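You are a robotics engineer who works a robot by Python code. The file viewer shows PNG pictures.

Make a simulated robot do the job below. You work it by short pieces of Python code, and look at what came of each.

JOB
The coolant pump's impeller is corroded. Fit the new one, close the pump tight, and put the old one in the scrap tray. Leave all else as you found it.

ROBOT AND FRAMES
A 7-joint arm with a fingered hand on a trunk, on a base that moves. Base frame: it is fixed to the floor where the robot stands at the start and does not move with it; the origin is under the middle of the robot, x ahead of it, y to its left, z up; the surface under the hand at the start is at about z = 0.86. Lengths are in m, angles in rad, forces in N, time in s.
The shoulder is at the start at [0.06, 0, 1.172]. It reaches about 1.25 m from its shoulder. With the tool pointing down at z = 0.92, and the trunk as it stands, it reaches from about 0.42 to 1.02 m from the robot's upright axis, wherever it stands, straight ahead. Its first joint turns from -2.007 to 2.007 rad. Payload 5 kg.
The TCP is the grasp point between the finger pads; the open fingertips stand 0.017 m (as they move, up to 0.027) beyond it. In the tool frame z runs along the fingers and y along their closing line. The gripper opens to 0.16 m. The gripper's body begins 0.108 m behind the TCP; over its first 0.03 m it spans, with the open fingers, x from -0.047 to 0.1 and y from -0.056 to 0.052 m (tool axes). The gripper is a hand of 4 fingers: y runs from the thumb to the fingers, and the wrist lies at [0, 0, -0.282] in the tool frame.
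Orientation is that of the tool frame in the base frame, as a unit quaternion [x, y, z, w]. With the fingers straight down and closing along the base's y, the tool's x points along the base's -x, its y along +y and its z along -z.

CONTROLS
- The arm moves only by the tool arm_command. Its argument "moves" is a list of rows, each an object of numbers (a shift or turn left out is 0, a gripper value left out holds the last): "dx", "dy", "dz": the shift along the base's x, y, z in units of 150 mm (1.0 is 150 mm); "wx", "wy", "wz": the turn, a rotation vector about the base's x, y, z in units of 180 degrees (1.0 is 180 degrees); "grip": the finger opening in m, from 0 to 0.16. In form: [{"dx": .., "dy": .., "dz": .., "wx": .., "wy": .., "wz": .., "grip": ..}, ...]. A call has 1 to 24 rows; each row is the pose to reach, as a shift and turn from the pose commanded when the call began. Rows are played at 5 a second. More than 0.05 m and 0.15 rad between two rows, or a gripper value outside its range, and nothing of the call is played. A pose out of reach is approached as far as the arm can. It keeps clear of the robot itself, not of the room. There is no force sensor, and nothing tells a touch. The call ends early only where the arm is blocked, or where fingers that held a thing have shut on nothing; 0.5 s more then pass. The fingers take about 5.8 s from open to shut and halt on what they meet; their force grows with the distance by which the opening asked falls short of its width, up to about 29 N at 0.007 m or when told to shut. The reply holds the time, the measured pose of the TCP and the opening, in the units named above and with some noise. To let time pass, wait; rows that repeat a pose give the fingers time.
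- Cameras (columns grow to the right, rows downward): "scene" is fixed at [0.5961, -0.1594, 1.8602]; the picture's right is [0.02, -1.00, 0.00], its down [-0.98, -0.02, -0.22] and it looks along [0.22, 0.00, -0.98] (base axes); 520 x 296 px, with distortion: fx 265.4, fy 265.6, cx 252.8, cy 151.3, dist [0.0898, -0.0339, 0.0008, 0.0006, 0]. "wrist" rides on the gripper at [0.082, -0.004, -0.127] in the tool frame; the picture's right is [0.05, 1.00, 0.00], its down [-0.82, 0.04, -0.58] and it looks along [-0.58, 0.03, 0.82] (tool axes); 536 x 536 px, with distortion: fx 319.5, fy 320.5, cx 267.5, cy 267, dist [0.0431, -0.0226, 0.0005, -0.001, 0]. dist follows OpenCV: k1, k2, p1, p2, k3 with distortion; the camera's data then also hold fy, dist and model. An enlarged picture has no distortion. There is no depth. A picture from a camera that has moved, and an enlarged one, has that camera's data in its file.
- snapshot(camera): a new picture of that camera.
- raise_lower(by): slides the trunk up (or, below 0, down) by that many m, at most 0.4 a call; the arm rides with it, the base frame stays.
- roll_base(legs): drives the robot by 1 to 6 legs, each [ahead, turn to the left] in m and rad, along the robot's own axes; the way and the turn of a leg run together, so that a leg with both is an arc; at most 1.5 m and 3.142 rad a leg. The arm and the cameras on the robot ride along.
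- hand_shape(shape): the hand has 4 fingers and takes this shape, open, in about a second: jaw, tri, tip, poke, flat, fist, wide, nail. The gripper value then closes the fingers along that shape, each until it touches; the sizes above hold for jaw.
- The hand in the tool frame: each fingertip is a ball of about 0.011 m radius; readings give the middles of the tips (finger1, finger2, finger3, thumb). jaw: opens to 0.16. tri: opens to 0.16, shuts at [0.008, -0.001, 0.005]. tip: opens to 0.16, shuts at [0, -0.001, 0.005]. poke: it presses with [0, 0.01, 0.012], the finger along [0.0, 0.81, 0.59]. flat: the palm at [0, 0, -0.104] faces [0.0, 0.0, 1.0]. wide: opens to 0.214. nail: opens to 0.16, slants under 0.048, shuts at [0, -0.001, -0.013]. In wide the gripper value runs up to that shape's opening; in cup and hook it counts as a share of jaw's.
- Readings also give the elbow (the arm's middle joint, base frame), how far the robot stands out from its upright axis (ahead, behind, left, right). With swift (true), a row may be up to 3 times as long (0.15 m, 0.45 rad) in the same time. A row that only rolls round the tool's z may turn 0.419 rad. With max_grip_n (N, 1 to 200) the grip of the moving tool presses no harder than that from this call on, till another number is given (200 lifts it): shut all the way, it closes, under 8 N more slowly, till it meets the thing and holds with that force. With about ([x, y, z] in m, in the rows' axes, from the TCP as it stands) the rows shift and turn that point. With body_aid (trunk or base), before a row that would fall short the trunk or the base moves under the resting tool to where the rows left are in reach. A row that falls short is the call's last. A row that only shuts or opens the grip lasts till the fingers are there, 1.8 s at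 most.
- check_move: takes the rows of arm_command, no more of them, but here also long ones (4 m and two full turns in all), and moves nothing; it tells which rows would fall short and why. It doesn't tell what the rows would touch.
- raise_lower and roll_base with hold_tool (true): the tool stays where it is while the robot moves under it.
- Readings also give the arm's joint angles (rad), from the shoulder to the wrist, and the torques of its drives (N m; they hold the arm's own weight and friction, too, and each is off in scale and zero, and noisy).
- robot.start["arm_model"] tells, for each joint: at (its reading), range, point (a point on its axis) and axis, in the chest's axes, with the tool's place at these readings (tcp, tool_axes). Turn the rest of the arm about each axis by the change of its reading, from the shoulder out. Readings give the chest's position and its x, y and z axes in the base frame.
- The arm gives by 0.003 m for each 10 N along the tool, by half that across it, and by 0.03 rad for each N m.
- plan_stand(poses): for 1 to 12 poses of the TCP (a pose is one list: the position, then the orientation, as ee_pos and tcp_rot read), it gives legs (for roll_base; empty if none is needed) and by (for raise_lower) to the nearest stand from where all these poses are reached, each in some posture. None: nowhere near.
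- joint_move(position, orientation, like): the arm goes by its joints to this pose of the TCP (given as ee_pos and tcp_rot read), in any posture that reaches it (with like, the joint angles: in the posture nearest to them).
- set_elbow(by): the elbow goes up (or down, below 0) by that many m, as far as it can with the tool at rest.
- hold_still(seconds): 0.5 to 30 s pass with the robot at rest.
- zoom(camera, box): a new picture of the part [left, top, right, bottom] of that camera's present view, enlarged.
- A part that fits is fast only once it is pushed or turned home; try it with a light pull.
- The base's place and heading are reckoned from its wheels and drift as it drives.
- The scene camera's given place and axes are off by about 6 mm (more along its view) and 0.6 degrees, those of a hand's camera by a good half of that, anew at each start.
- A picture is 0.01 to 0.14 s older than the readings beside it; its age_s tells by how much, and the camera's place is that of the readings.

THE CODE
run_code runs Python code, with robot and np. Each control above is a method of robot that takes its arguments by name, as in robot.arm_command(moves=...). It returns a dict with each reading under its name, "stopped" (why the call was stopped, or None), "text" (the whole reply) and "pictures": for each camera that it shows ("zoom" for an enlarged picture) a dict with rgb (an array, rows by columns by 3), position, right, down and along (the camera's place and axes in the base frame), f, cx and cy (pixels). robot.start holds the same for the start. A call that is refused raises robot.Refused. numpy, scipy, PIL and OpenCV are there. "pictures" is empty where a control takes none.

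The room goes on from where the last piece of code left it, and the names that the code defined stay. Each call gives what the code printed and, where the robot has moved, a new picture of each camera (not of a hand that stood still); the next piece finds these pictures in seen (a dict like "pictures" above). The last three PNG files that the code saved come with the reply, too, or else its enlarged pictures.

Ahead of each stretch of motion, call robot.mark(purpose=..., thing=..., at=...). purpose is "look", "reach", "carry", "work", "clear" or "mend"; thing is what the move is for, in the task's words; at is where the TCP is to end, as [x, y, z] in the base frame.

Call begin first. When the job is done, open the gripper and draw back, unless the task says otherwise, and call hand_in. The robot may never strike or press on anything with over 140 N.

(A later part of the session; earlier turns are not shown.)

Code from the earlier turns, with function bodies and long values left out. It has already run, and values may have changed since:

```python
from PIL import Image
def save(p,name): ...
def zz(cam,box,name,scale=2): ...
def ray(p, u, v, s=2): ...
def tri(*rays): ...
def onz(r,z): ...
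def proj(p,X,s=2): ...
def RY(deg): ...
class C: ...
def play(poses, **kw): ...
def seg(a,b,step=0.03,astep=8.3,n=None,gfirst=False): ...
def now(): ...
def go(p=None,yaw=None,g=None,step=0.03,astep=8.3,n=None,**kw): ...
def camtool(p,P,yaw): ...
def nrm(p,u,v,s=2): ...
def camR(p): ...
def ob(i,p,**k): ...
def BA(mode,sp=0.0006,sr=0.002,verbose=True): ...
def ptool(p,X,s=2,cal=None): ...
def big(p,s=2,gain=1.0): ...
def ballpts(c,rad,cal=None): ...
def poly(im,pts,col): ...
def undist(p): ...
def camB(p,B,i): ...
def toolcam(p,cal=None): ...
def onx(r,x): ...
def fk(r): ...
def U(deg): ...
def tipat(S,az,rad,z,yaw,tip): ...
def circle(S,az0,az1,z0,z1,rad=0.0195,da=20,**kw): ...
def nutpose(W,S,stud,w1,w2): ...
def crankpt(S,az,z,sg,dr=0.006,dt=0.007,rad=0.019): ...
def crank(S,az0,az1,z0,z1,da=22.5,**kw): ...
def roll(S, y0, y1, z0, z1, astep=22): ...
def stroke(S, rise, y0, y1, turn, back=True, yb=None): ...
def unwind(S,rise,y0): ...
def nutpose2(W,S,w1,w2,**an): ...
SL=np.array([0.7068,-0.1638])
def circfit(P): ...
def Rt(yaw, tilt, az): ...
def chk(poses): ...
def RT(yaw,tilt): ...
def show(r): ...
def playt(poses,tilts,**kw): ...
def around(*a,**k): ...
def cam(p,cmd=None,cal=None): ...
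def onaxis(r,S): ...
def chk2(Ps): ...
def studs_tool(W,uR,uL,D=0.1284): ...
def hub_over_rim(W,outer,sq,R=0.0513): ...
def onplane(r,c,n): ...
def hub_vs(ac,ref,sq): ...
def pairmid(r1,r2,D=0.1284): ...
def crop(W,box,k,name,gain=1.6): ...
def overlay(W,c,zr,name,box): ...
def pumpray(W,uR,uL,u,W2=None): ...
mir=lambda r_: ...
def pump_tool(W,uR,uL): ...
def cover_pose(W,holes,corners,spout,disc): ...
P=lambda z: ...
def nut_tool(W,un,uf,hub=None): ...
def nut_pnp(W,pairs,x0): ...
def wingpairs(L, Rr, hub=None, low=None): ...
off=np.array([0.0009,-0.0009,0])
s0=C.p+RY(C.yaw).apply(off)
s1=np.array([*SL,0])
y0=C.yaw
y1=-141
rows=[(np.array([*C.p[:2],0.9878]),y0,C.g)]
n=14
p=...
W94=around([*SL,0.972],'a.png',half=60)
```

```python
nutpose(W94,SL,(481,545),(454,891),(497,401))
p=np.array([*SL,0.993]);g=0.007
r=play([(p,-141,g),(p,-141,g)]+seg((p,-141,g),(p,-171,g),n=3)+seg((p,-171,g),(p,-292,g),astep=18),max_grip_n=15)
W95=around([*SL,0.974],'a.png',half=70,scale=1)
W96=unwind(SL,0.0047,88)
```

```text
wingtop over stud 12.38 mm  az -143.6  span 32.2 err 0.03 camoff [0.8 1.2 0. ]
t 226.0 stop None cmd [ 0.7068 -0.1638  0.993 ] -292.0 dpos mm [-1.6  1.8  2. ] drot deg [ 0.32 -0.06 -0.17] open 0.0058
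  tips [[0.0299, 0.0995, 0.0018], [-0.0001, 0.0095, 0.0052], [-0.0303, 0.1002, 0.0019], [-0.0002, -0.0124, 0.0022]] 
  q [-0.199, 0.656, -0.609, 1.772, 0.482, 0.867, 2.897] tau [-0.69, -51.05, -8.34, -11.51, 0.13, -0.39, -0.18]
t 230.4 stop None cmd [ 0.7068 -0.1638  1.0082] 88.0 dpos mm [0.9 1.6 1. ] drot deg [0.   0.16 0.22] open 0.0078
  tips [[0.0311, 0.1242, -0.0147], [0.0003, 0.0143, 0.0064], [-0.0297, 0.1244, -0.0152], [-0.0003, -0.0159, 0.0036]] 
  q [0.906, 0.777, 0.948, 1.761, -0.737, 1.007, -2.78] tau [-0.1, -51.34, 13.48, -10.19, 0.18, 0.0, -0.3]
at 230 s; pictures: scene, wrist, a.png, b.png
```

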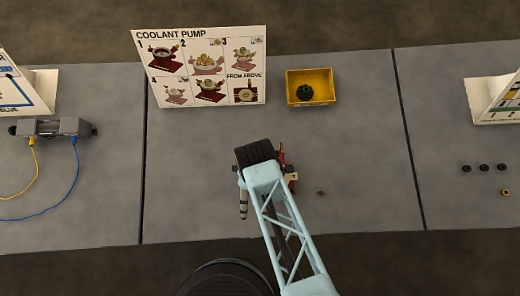

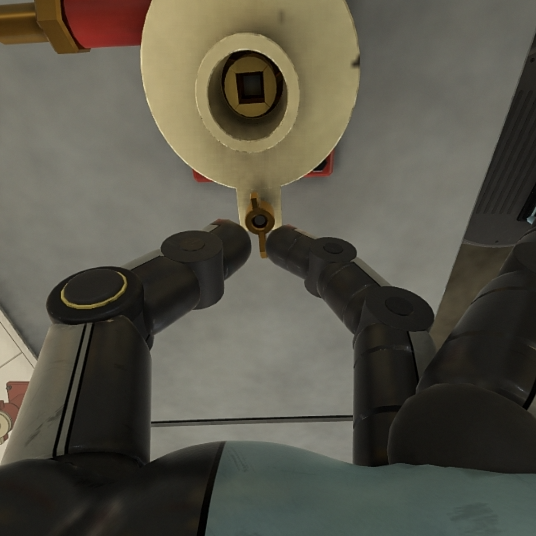

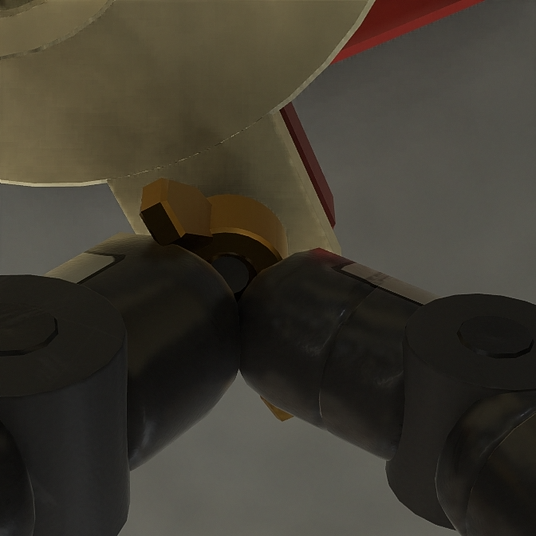

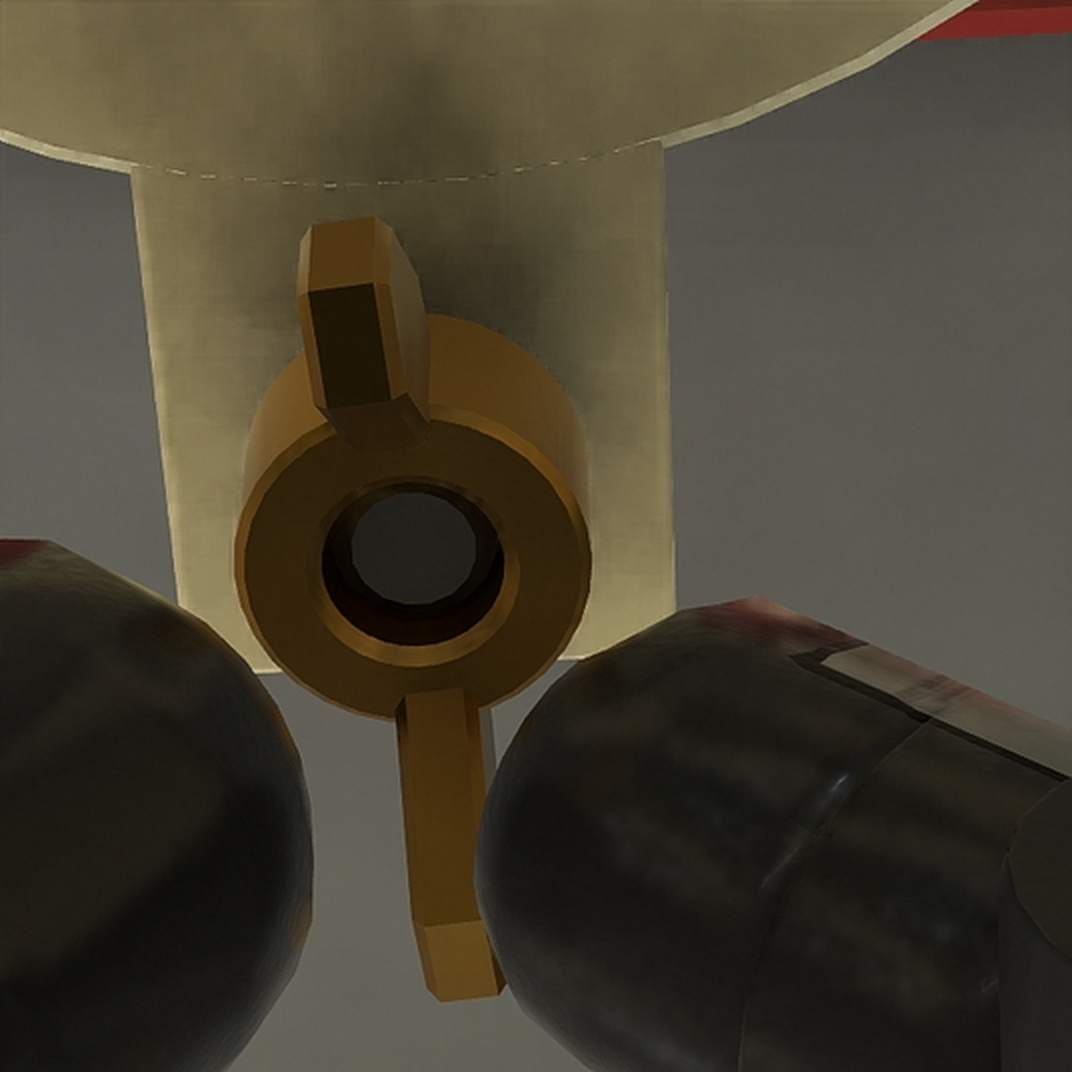

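```python
nutpose(W96,SL,(414,548),(463,960),(350,346))
W97=stroke(SL,0.0046+0.0005,88,-292,-0.00125)
```

```text
wingtop over stud 11.98 mm  az 99.1  span 32.2 err 0.04 camoff [0.6 0.4 0. ]
t 235.0 stop None cmd [ 0.7068 -0.1638  0.9923] -292.0 dpos mm [0.6 0.9 1.1] drot deg [ 0.22 -0.13 -0.27] open 0.0079
  tips [[0.0311, 0.1242, -0.0147], [0.0003, 0.0143, 0.0064], [-0.0297, 0.1244, -0.0152], [-0.0003, -0.0159, 0.0036]] 
  q [-0.218, 0.667, -0.639, 1.772, 0.508, 0.873, 2.878] tau [-0.14, -51.69, -9.12, -10.69, 0.2, -0.17, -0.16]
t 239.5 stop None cmd [ 0.7068 -0.1638  1.0073] 88.0 dpos mm [-0.5  1.3  2.6] drot deg [-0.25 -0.24  0.22] open 0.0084
  tips [[0.0311, 0.1242, -0.0147], [0.0003, 0.0143, 0.0064], [-0.0297, 0.1244, -0.0152], [0.0004, -0.0165, 0.0041]] 
  q [0.897, 0.761, 0.932, 1.768, -0.726, 0.991, -2.786] tau [0.4, -51.5, 12.3, -10.03, 0.09, 0.14, -0.2]
at 239 s; pictures: scene, wrist, a.png, b.png
```

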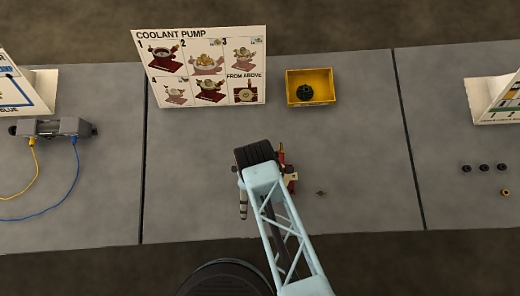

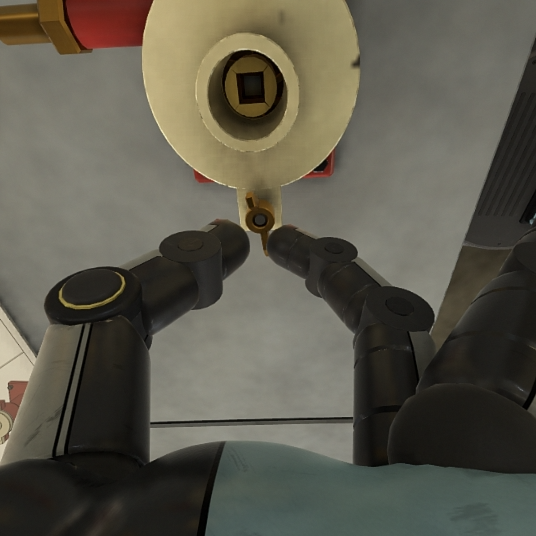

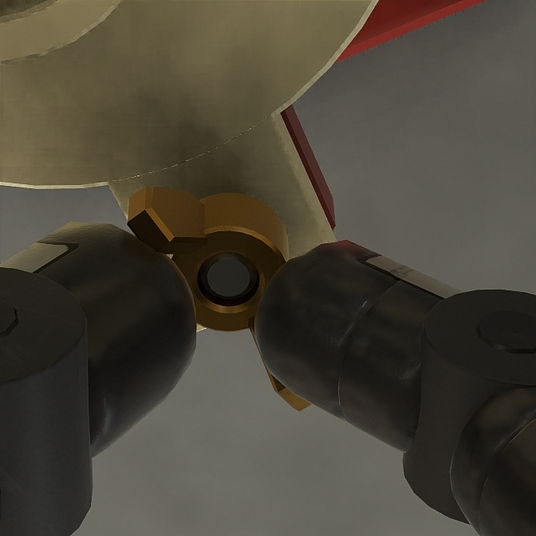

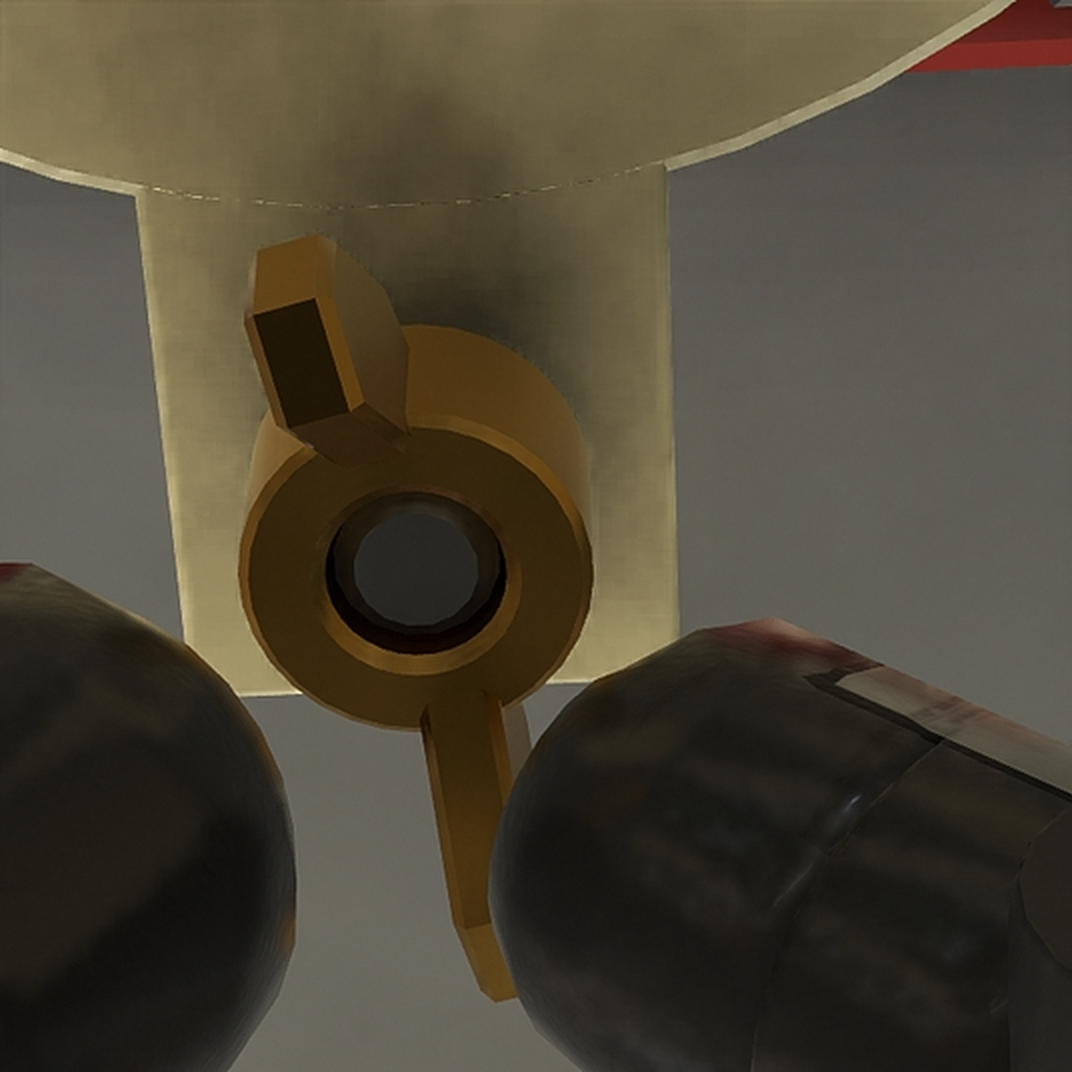

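```python
nutpose(W97,SL,(417,570),(505,961),(302,363))
W98=stroke(SL,0.0033+0.0005,88,-292,-0.00125);Image.open('b.png').save('c.png')
W99=stroke(SL,0.00205+0.0005,88,-292,-0.00125)
```

```text
wingtop over stud 10.64 mm  az 106.6  span 32.2 err 0.17 camoff [0.8 0.9 0. ]
t 244.1 stop None cmd [ 0.7068 -0.1638  0.991 ] -292.0 dpos mm [0.9 1.1 0.3] drot deg [ 0.16 -0.03 -0.27] open 0.0054
  tips [[0.0311, 0.1242, -0.0147], [0.0006, 0.0142, 0.0066], [-0.0297, 0.1244, -0.0152], [-0.0003, -0.0158, 0.0036]] 
  q [-0.248, 0.682, -0.682, 1.772, 0.545, 0.883, 2.85] tau [0.42, -51.18, -9.89, -11.49, 0.14, 0.04, -0.11]
t 248.5 stop None cmd [ 0.7068 -0.1638  1.0061] 88.0 dpos mm [0.6 2.  1.5] drot deg [-0.16  0.    0.54] open 0.0065
  tips [[0.0311, 0.1242, -0.0147], [0.0006, 0.0142, 0.0066], [-0.0297, 0.1244, -0.0152], [-0.0003, -0.0158, 0.0036]] 
  q [0.867, 0.74, 0.88, 1.766, -0.688, 0.97, -2.82] tau [0.67, -51.5, 11.61, -10.26, 0.17, 0.14, -0.26]
t 253.1 stop None cmd [ 0.7068 -0.1638  0.9897] -292.0 dpos mm [-0.2 -1.1  2.6] drot deg [-0.06  0.1  -0.43] open 0.0077
  tips [[0.0311, 0.1242, -0.0147], [0.0002, 0.0135, 0.0053], [-0.0297, 0.1244, -0.0152], [-0.0003, -0.0158, 0.0036]] 
  q [-0.271, 0.696, -0.716, 1.77, 0.569, 0.894, 2.833] tau [1.06, -51.47, -10.78, -10.2, -0.16, 0.2, -0.02]
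t 257.5 stop None cmd [ 0.7068 -0.1638  1.0048] 88.0 dpos mm [1.2 3.1 2.5] drot deg [-0.24 -0.08  0.38] open 0.0079
  tips [[0.0311, 0.1242, -0.0147], [0.0002, 0.0135, 0.0053], [-0.0297, 0.1244, -0.0152], [-0.0003, -0.0158, 0.0036]] 
  q [0.853, 0.733, 0.86, 1.766, -0.672, 0.962, -2.829] tau [0.21, -51.19, 11.1, -10.8, 0.17, 0.09, -0.26]
at 258 s; pictures: scene, wrist, c.png, a.png, b.png
```

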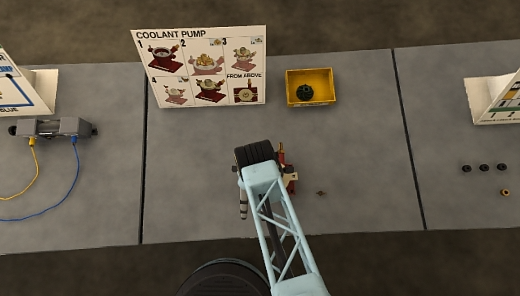

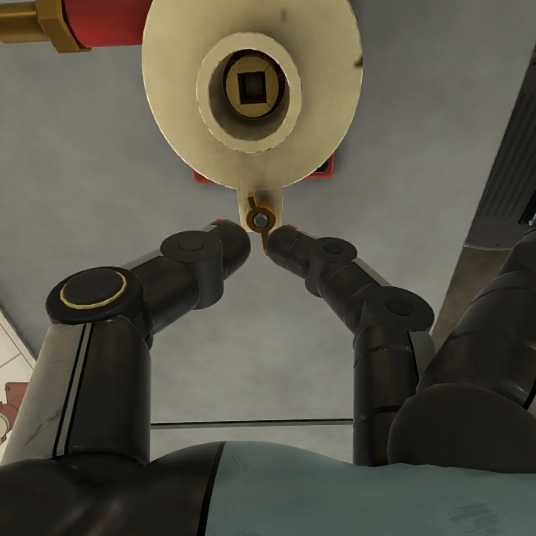

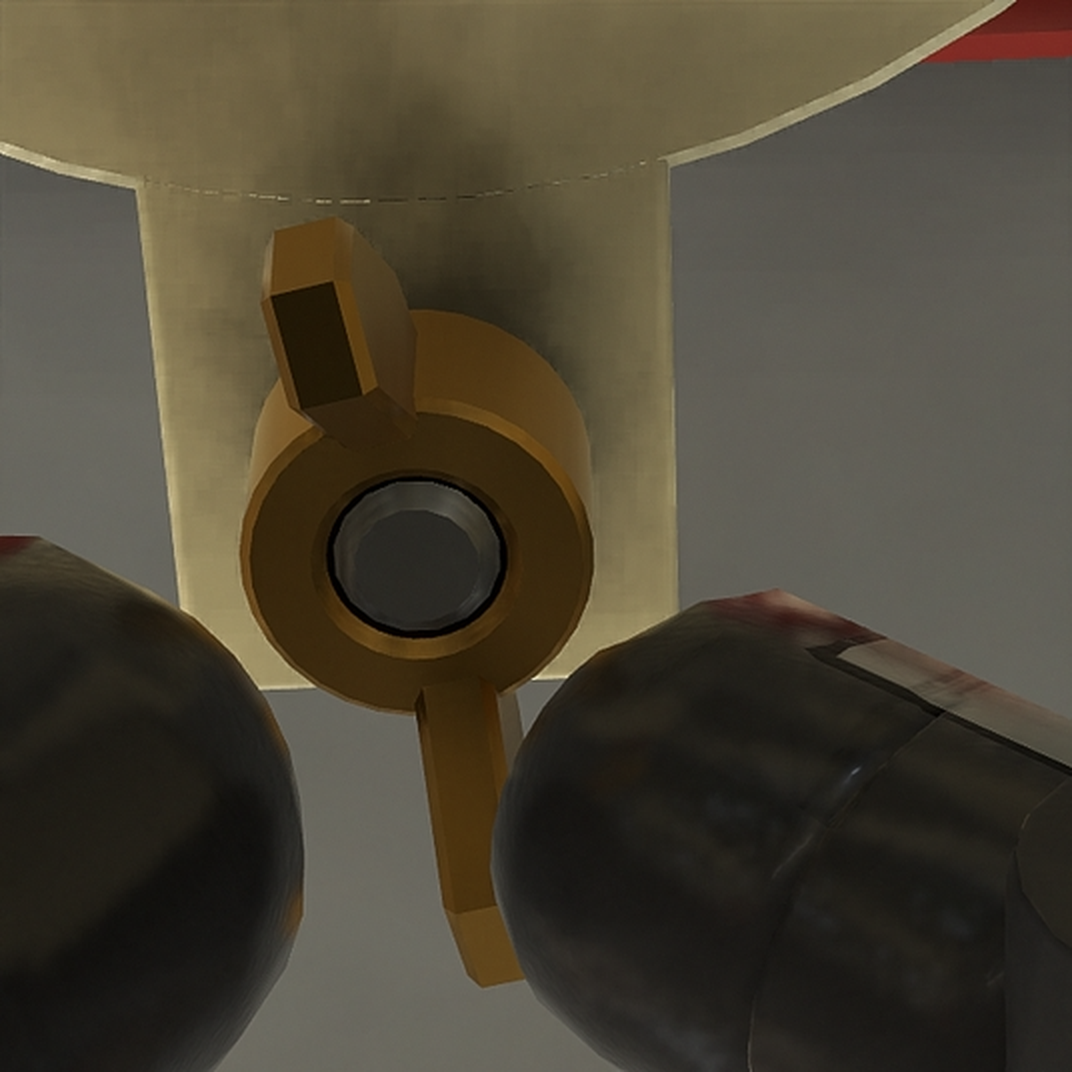

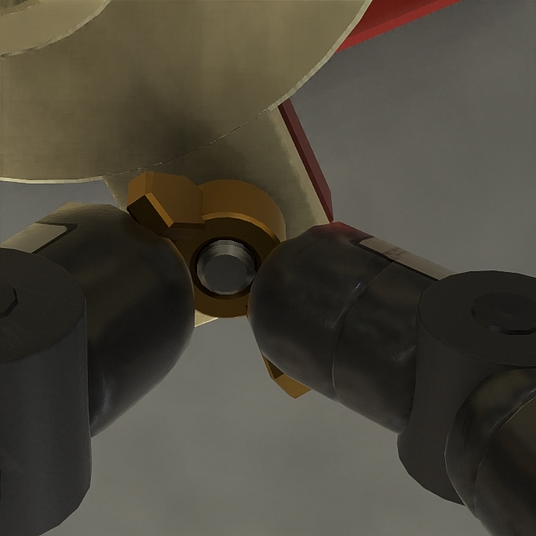

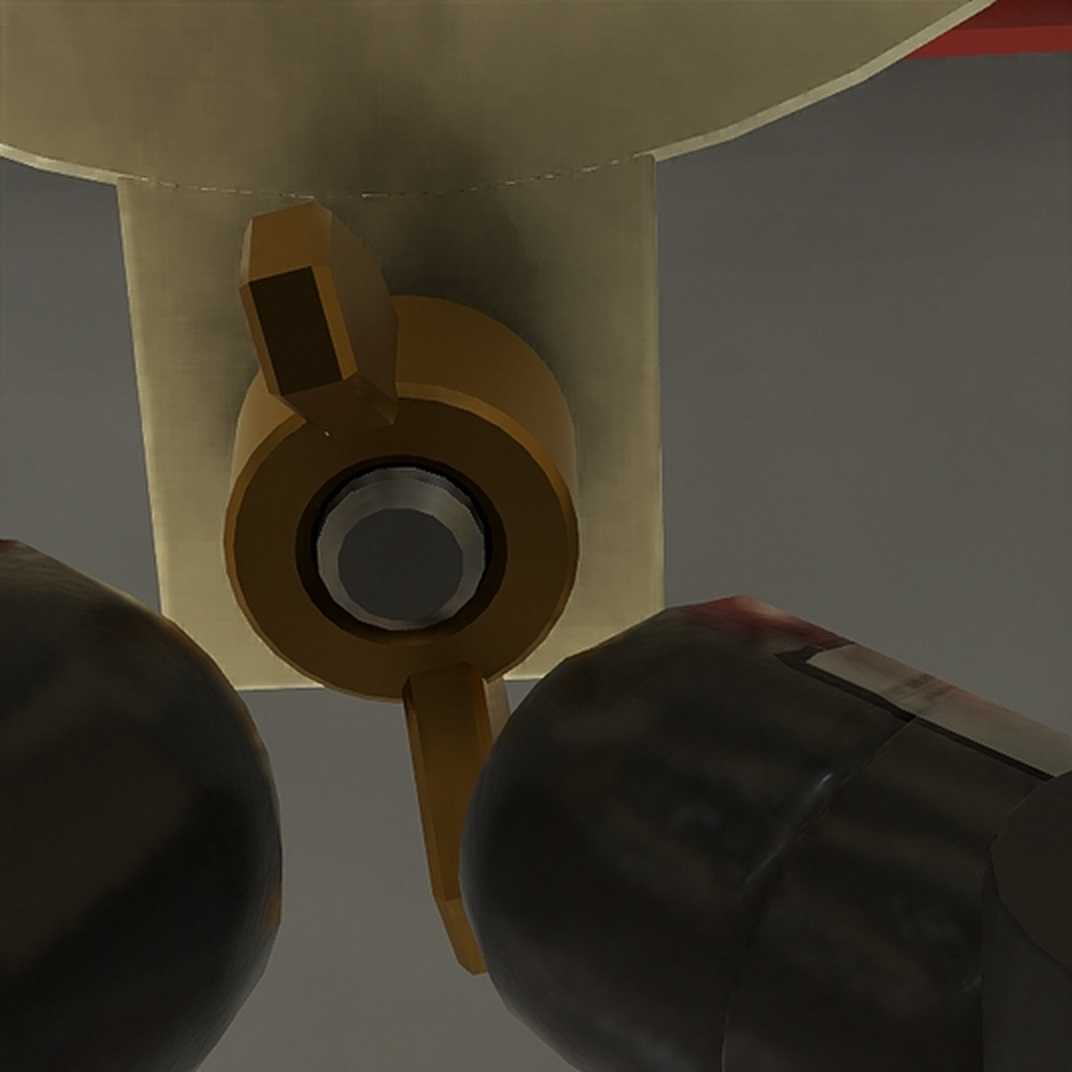

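```python
import inspect
print(C.p,C.yaw,C.g)
W=around(np.array([SL[0],SL[1],0.975]),'a.png',60)
```

```text
[ 0.7068 -0.1638  1.0048] 88.0 0.007
at 258 s; pictures: a.png
```

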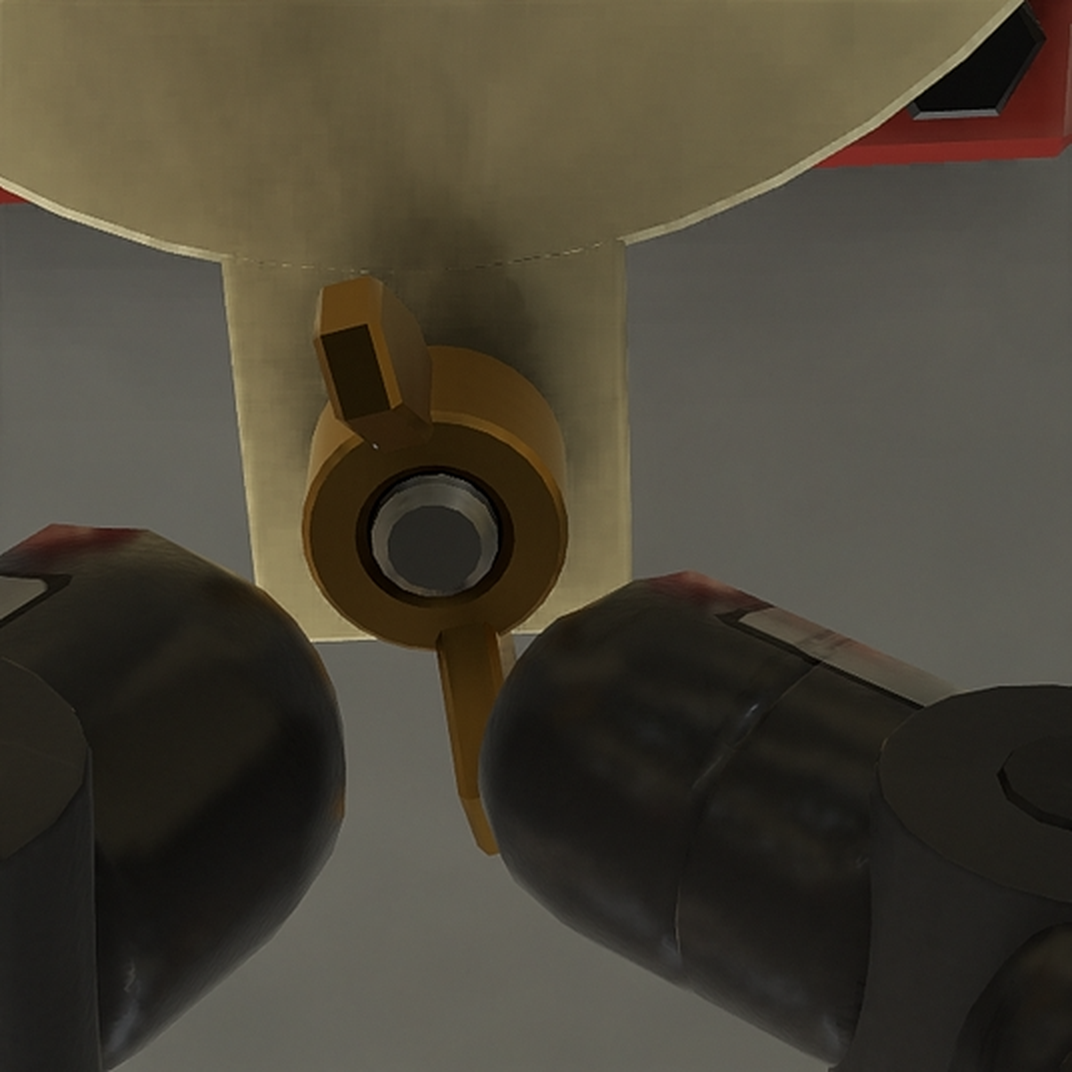

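```python
robot.mark(purpose="work",thing="left wing nut: screw on and tighten",at=[SL[0],SL[1],0.9885])
Wa=stroke(SL,0.0011,88,-140,-0.0008,back=False)
Wa=around([*SL,0.974],'a.png',half=60)
```

```text
t 260.7 stop None cmd [ 0.7068 -0.1638  0.9885] -140.0 dpos mm [0.  1.7 2.3] drot deg [-0.11 -0.04 -0.12] open 0.0077
  tips [[0.0311, 0.1242, -0.0147], [0.0002, 0.0135, 0.0053], [-0.0297, 0.1244, -0.0152], [-0.0003, -0.0158, 0.0036]] 
  q [0.145, 0.583, -0.133, 1.775, 0.098, 0.791, 0.548] tau [0.14, -53.69, -2.38, -12.0, -0.02, -0.2, -0.14]
at 261 s; pictures: scene, wrist, a.png
```

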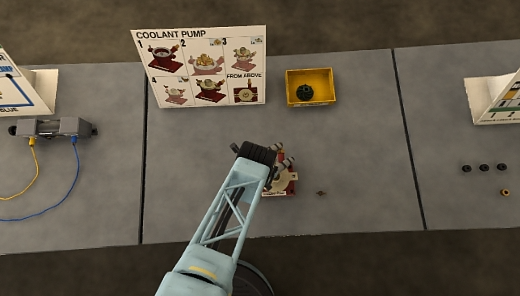

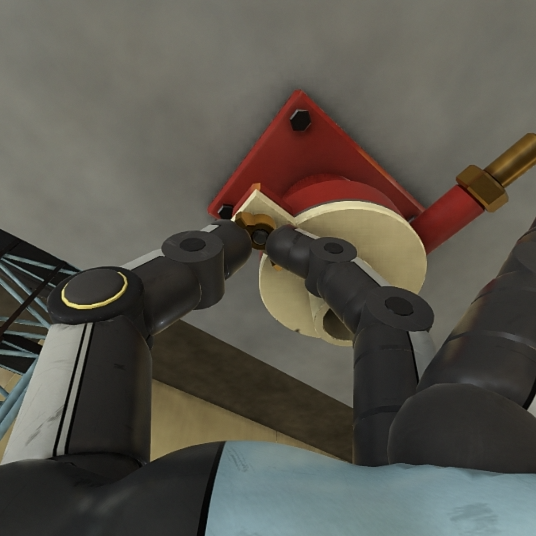

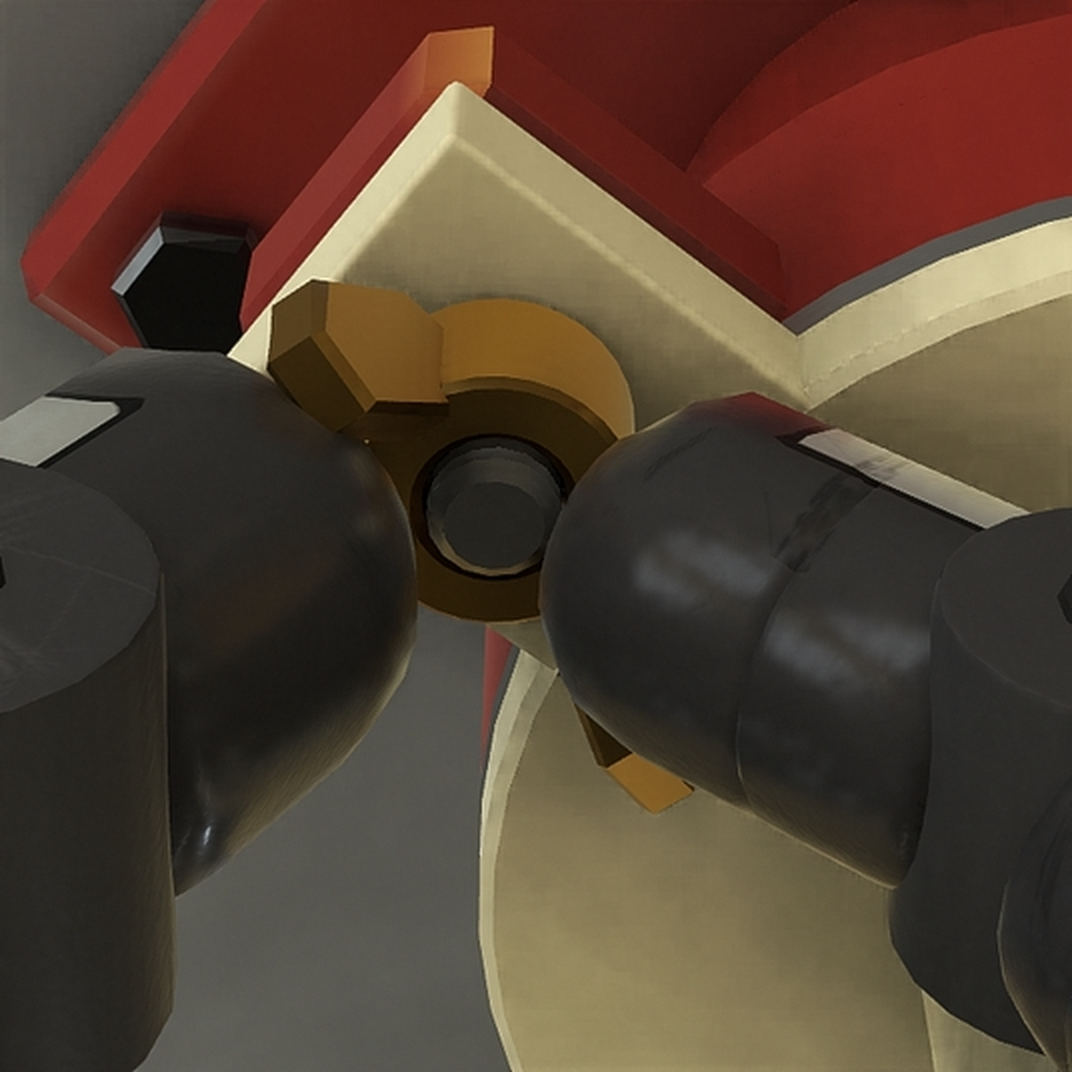

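```python
r=go(yaw=-165,astep=8.5)
Wb=around([*SL,0.974],'a.png',half=60)
```

```text
t 261.7 stop None cmd [ 0.7068 -0.1638  0.9885] -165.0 dpos mm [-1.  -0.1  1.2] drot deg [ 0.   0.  -0.3] open 0.0066
  tips [[0.0311, 0.1242, -0.0147], [0.0002, 0.0135, 0.0053], [-0.0297, 0.1244, -0.0152], [-0.0003, -0.0158, 0.0036]] 
  q [0.082, 0.588, -0.22, 1.773, 0.169, 0.796, 0.929] tau [1.5, -52.29, -4.28, -11.01, -0.25, 0.07, -0.18]
at 262 s; pictures: scene, wrist, a.png
```

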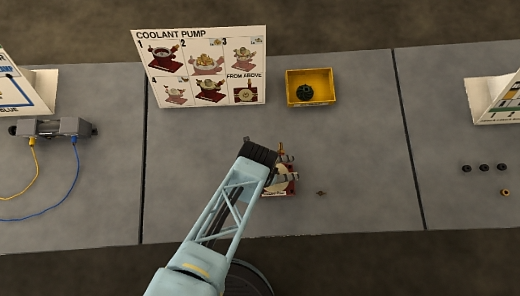

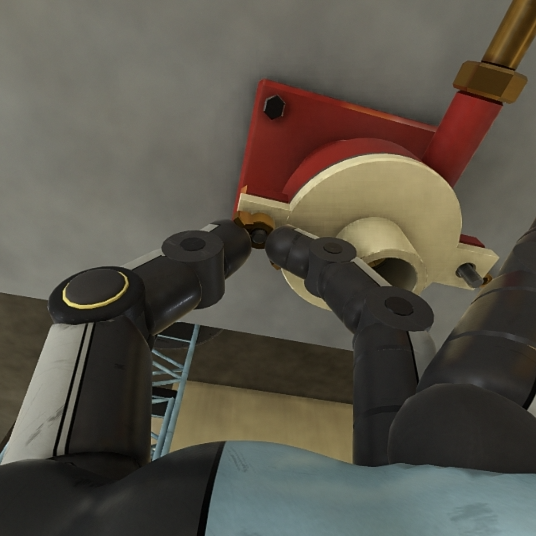

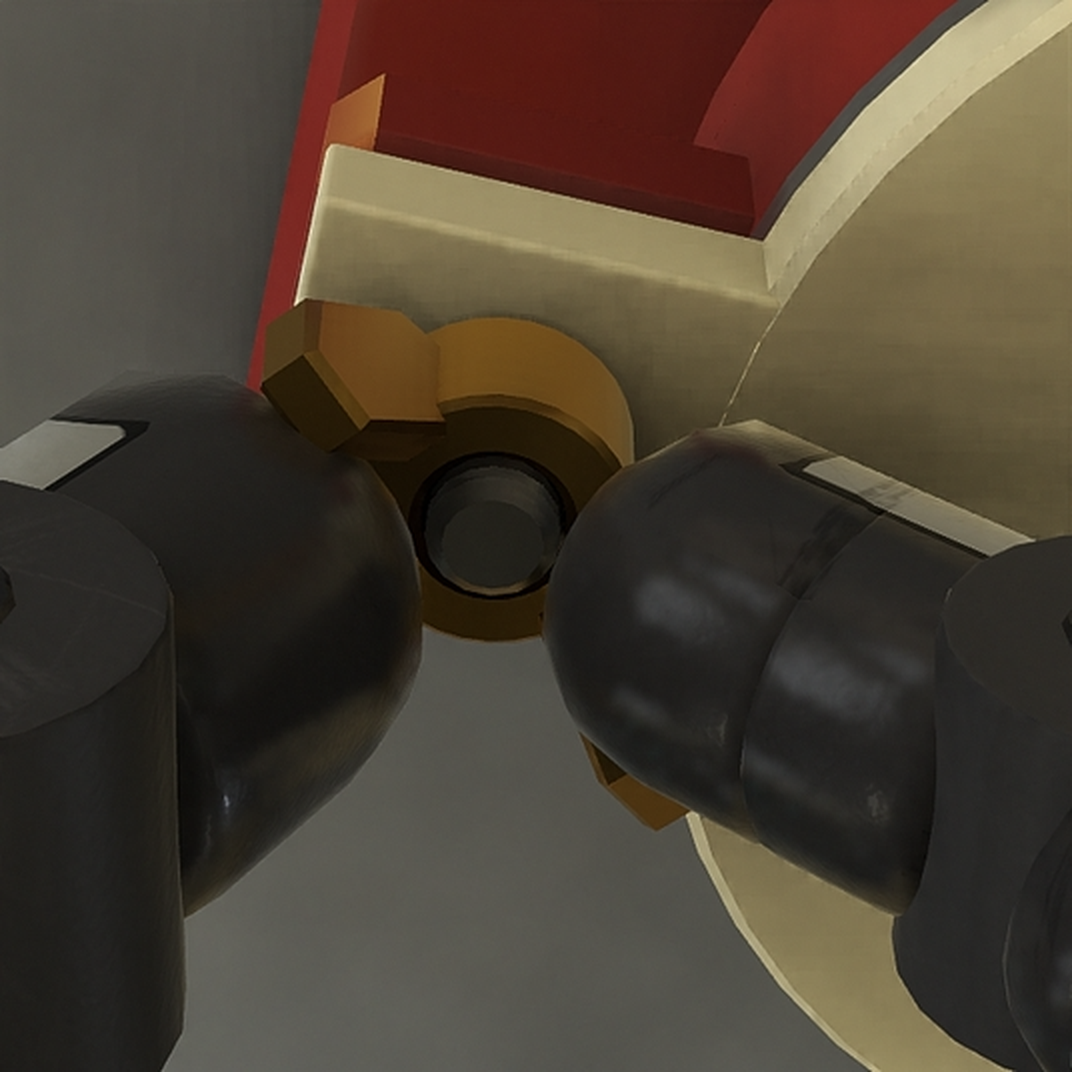

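```python
r=go(yaw=-185,astep=8.5)
Wb=around([*SL,0.974],'a.png',half=60)
```

```text
t 262.7 stop None cmd [ 0.7068 -0.1638  0.9885] -185.0 dpos mm [0.3 0.3 0.9] drot deg [-0.35 -0.1   0.19] open 0.0076
  tips [[0.0311, 0.1242, -0.0147], [0.0002, 0.0135, 0.0053], [-0.0297, 0.1244, -0.0152], [-0.0001, -0.0168, 0.0039]] 
  q [0.016, 0.599, -0.307, 1.773, 0.234, 0.803, 1.218] tau [0.99, -49.62, -5.51, -10.54, 0.05, -0.19, -0.08]
at 263 s; pictures: scene, wrist, a.png
```

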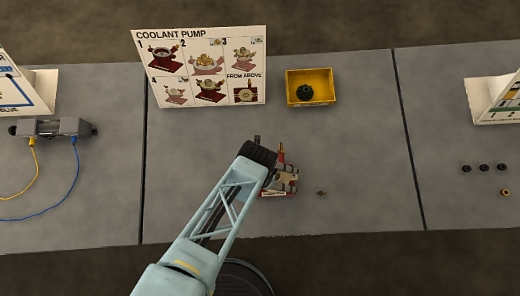

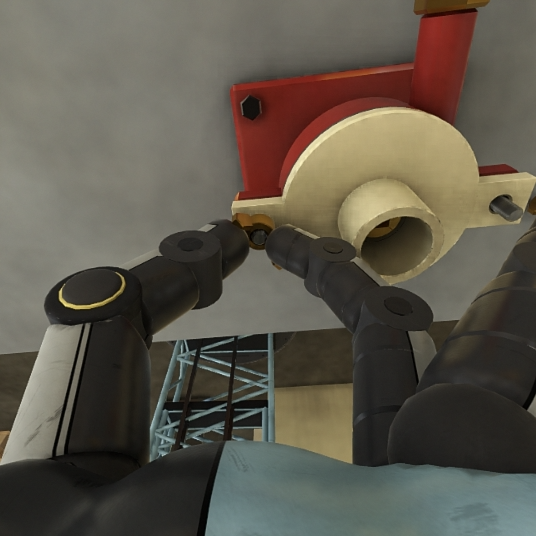

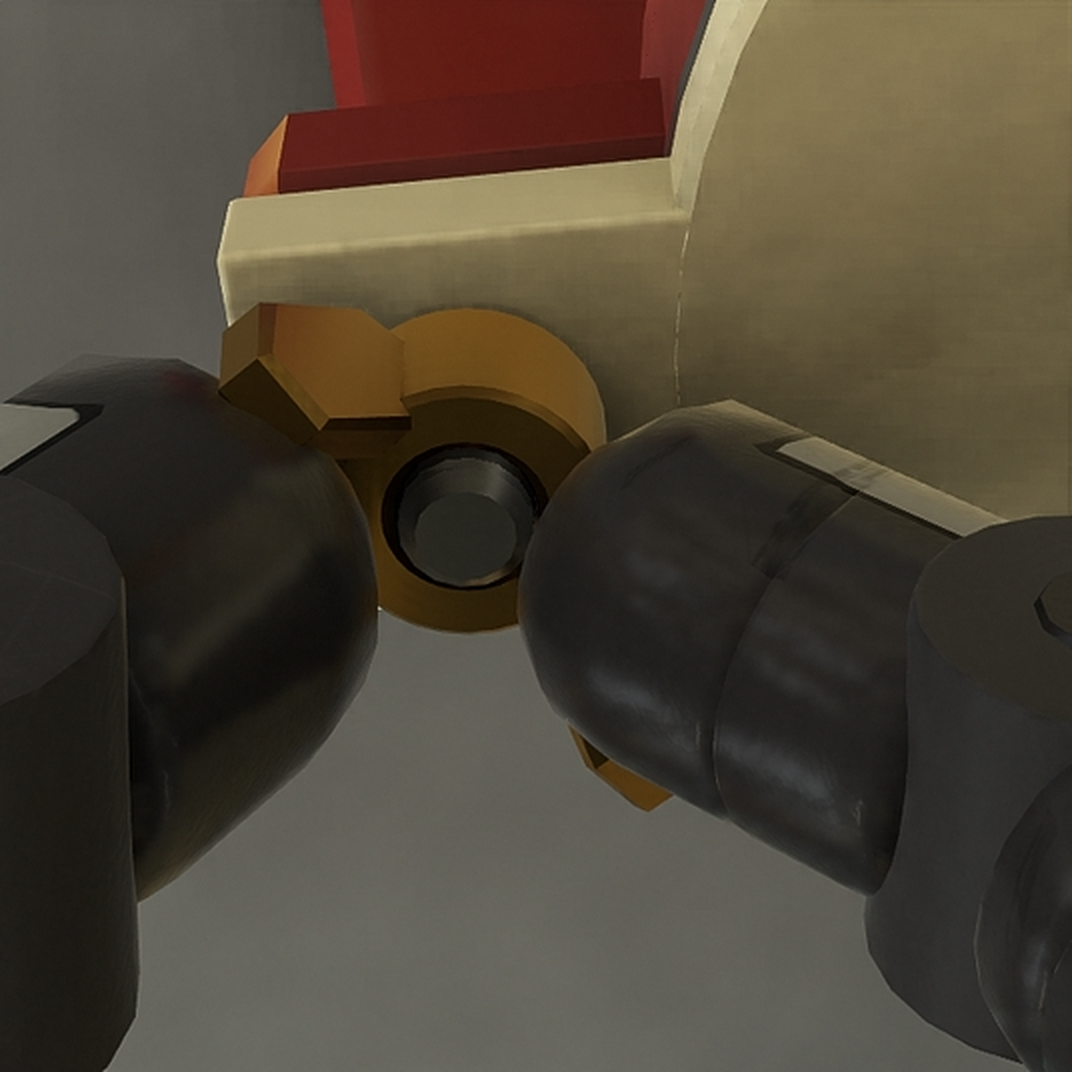

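```python
Wprev=Wb
r=go(yaw=-197,astep=6)
Wb=around([*SL,0.974],'a.png',half=60)
```

```text
t 263.4 stop None cmd [ 0.7068 -0.1638  0.9885] -197.0 dpos mm [0.3 0.6 1.4] drot deg [-0.13 -0.1   0.09] open 0.0067
  tips [[0.0311, 0.1242, -0.0147], [-0.0001, 0.0154, 0.0072], [-0.0297, 0.1244, -0.0152], [-0.0001, -0.0168, 0.0039]] 
  q [-0.023, 0.606, -0.36, 1.775, 0.276, 0.808, 1.396] tau [2.15, -51.35, -6.9, -9.93, -0.05, -0.08, -0.13]
at 263 s; pictures: scene, wrist, a.png
```

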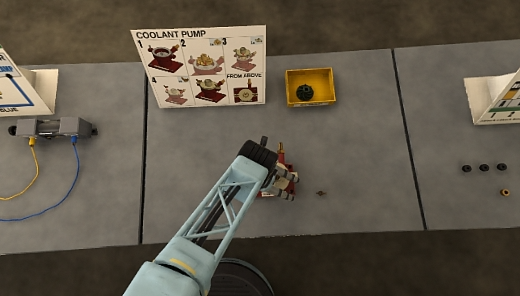

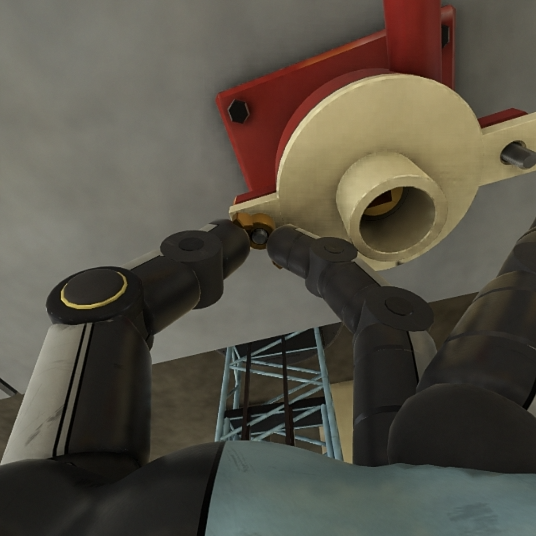

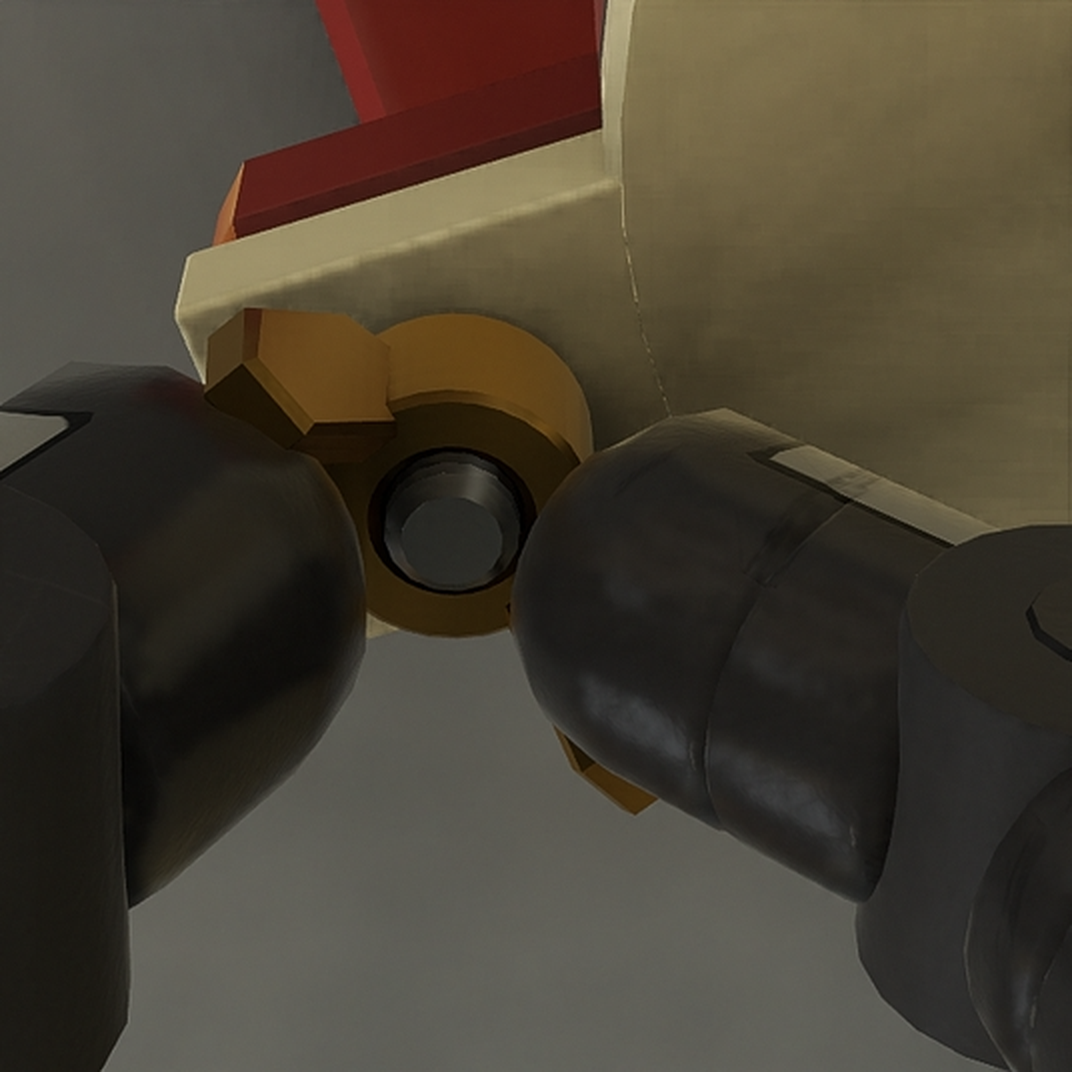

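```python
Wprev=Wb
r=go(yaw=-213,astep=6)
Wb=around([*SL,0.974],'a.png',half=60)
```

```text
t 264.3 stop None cmd [ 0.7068 -0.1638  0.9885] -213.0 dpos mm [0.6 0.7 1.2] drot deg [-0.04  0.25  0.12] open 0.0067
  tips [[0.0311, 0.1242, -0.0147], [-0.0001, 0.0154, 0.0072], [-0.0297, 0.1244, -0.0152], [-0.0001, -0.0168, 0.0039]] 
  q [-0.072, 0.621, -0.428, 1.768, 0.332, 0.829, 1.634] tau [-0.3, -53.19, -7.22, -10.45, -0.04, -0.01, -0.18]
at 264 s; pictures: scene, wrist, a.png
```

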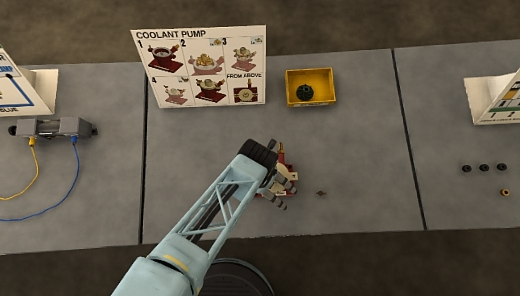

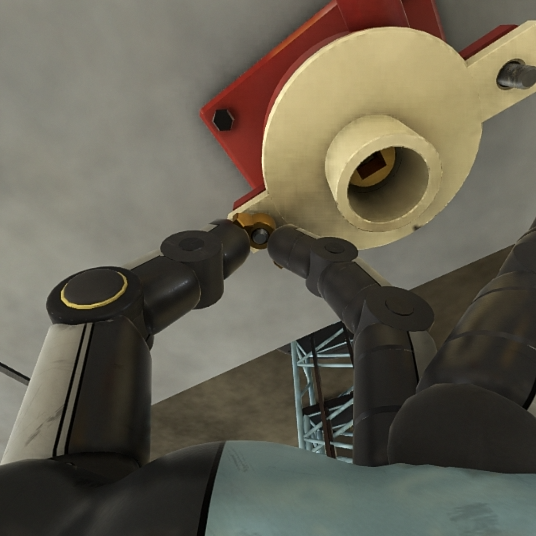

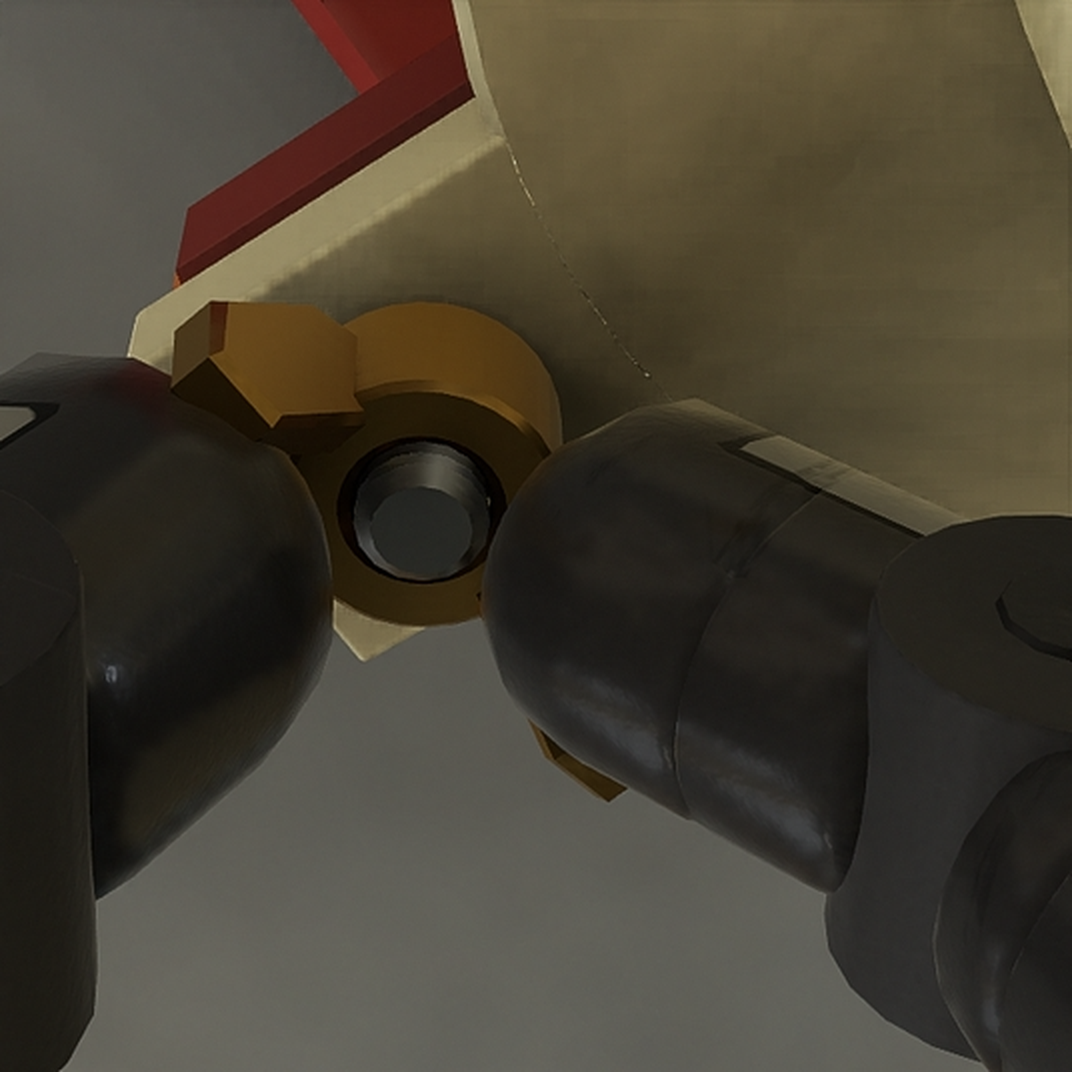

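```python
Wprev=Wb
r=go(yaw=-237,astep=6)
Wb=around([*SL,0.974],'a.png',half=60)
```

```text
t 265.6 stop None cmd [ 0.7068 -0.1638  0.9885] -237.0 dpos mm [-0.2  0.3  0.8] drot deg [ 0.1  -0.05  0.03] open 0.0083
  tips [[0.0311, 0.1242, -0.0147], [0.0003, 0.0143, 0.0056], [-0.0297, 0.1244, -0.0152], [-0.0002, -0.0159, 0.003]] 
  q [-0.143, 0.641, -0.529, 1.773, 0.417, 0.841, 1.984] tau [-0.38, -51.21, -8.72, -9.75, -0.09, 0.15, -0.1]
at 266 s; pictures: scene, wrist, a.png
```

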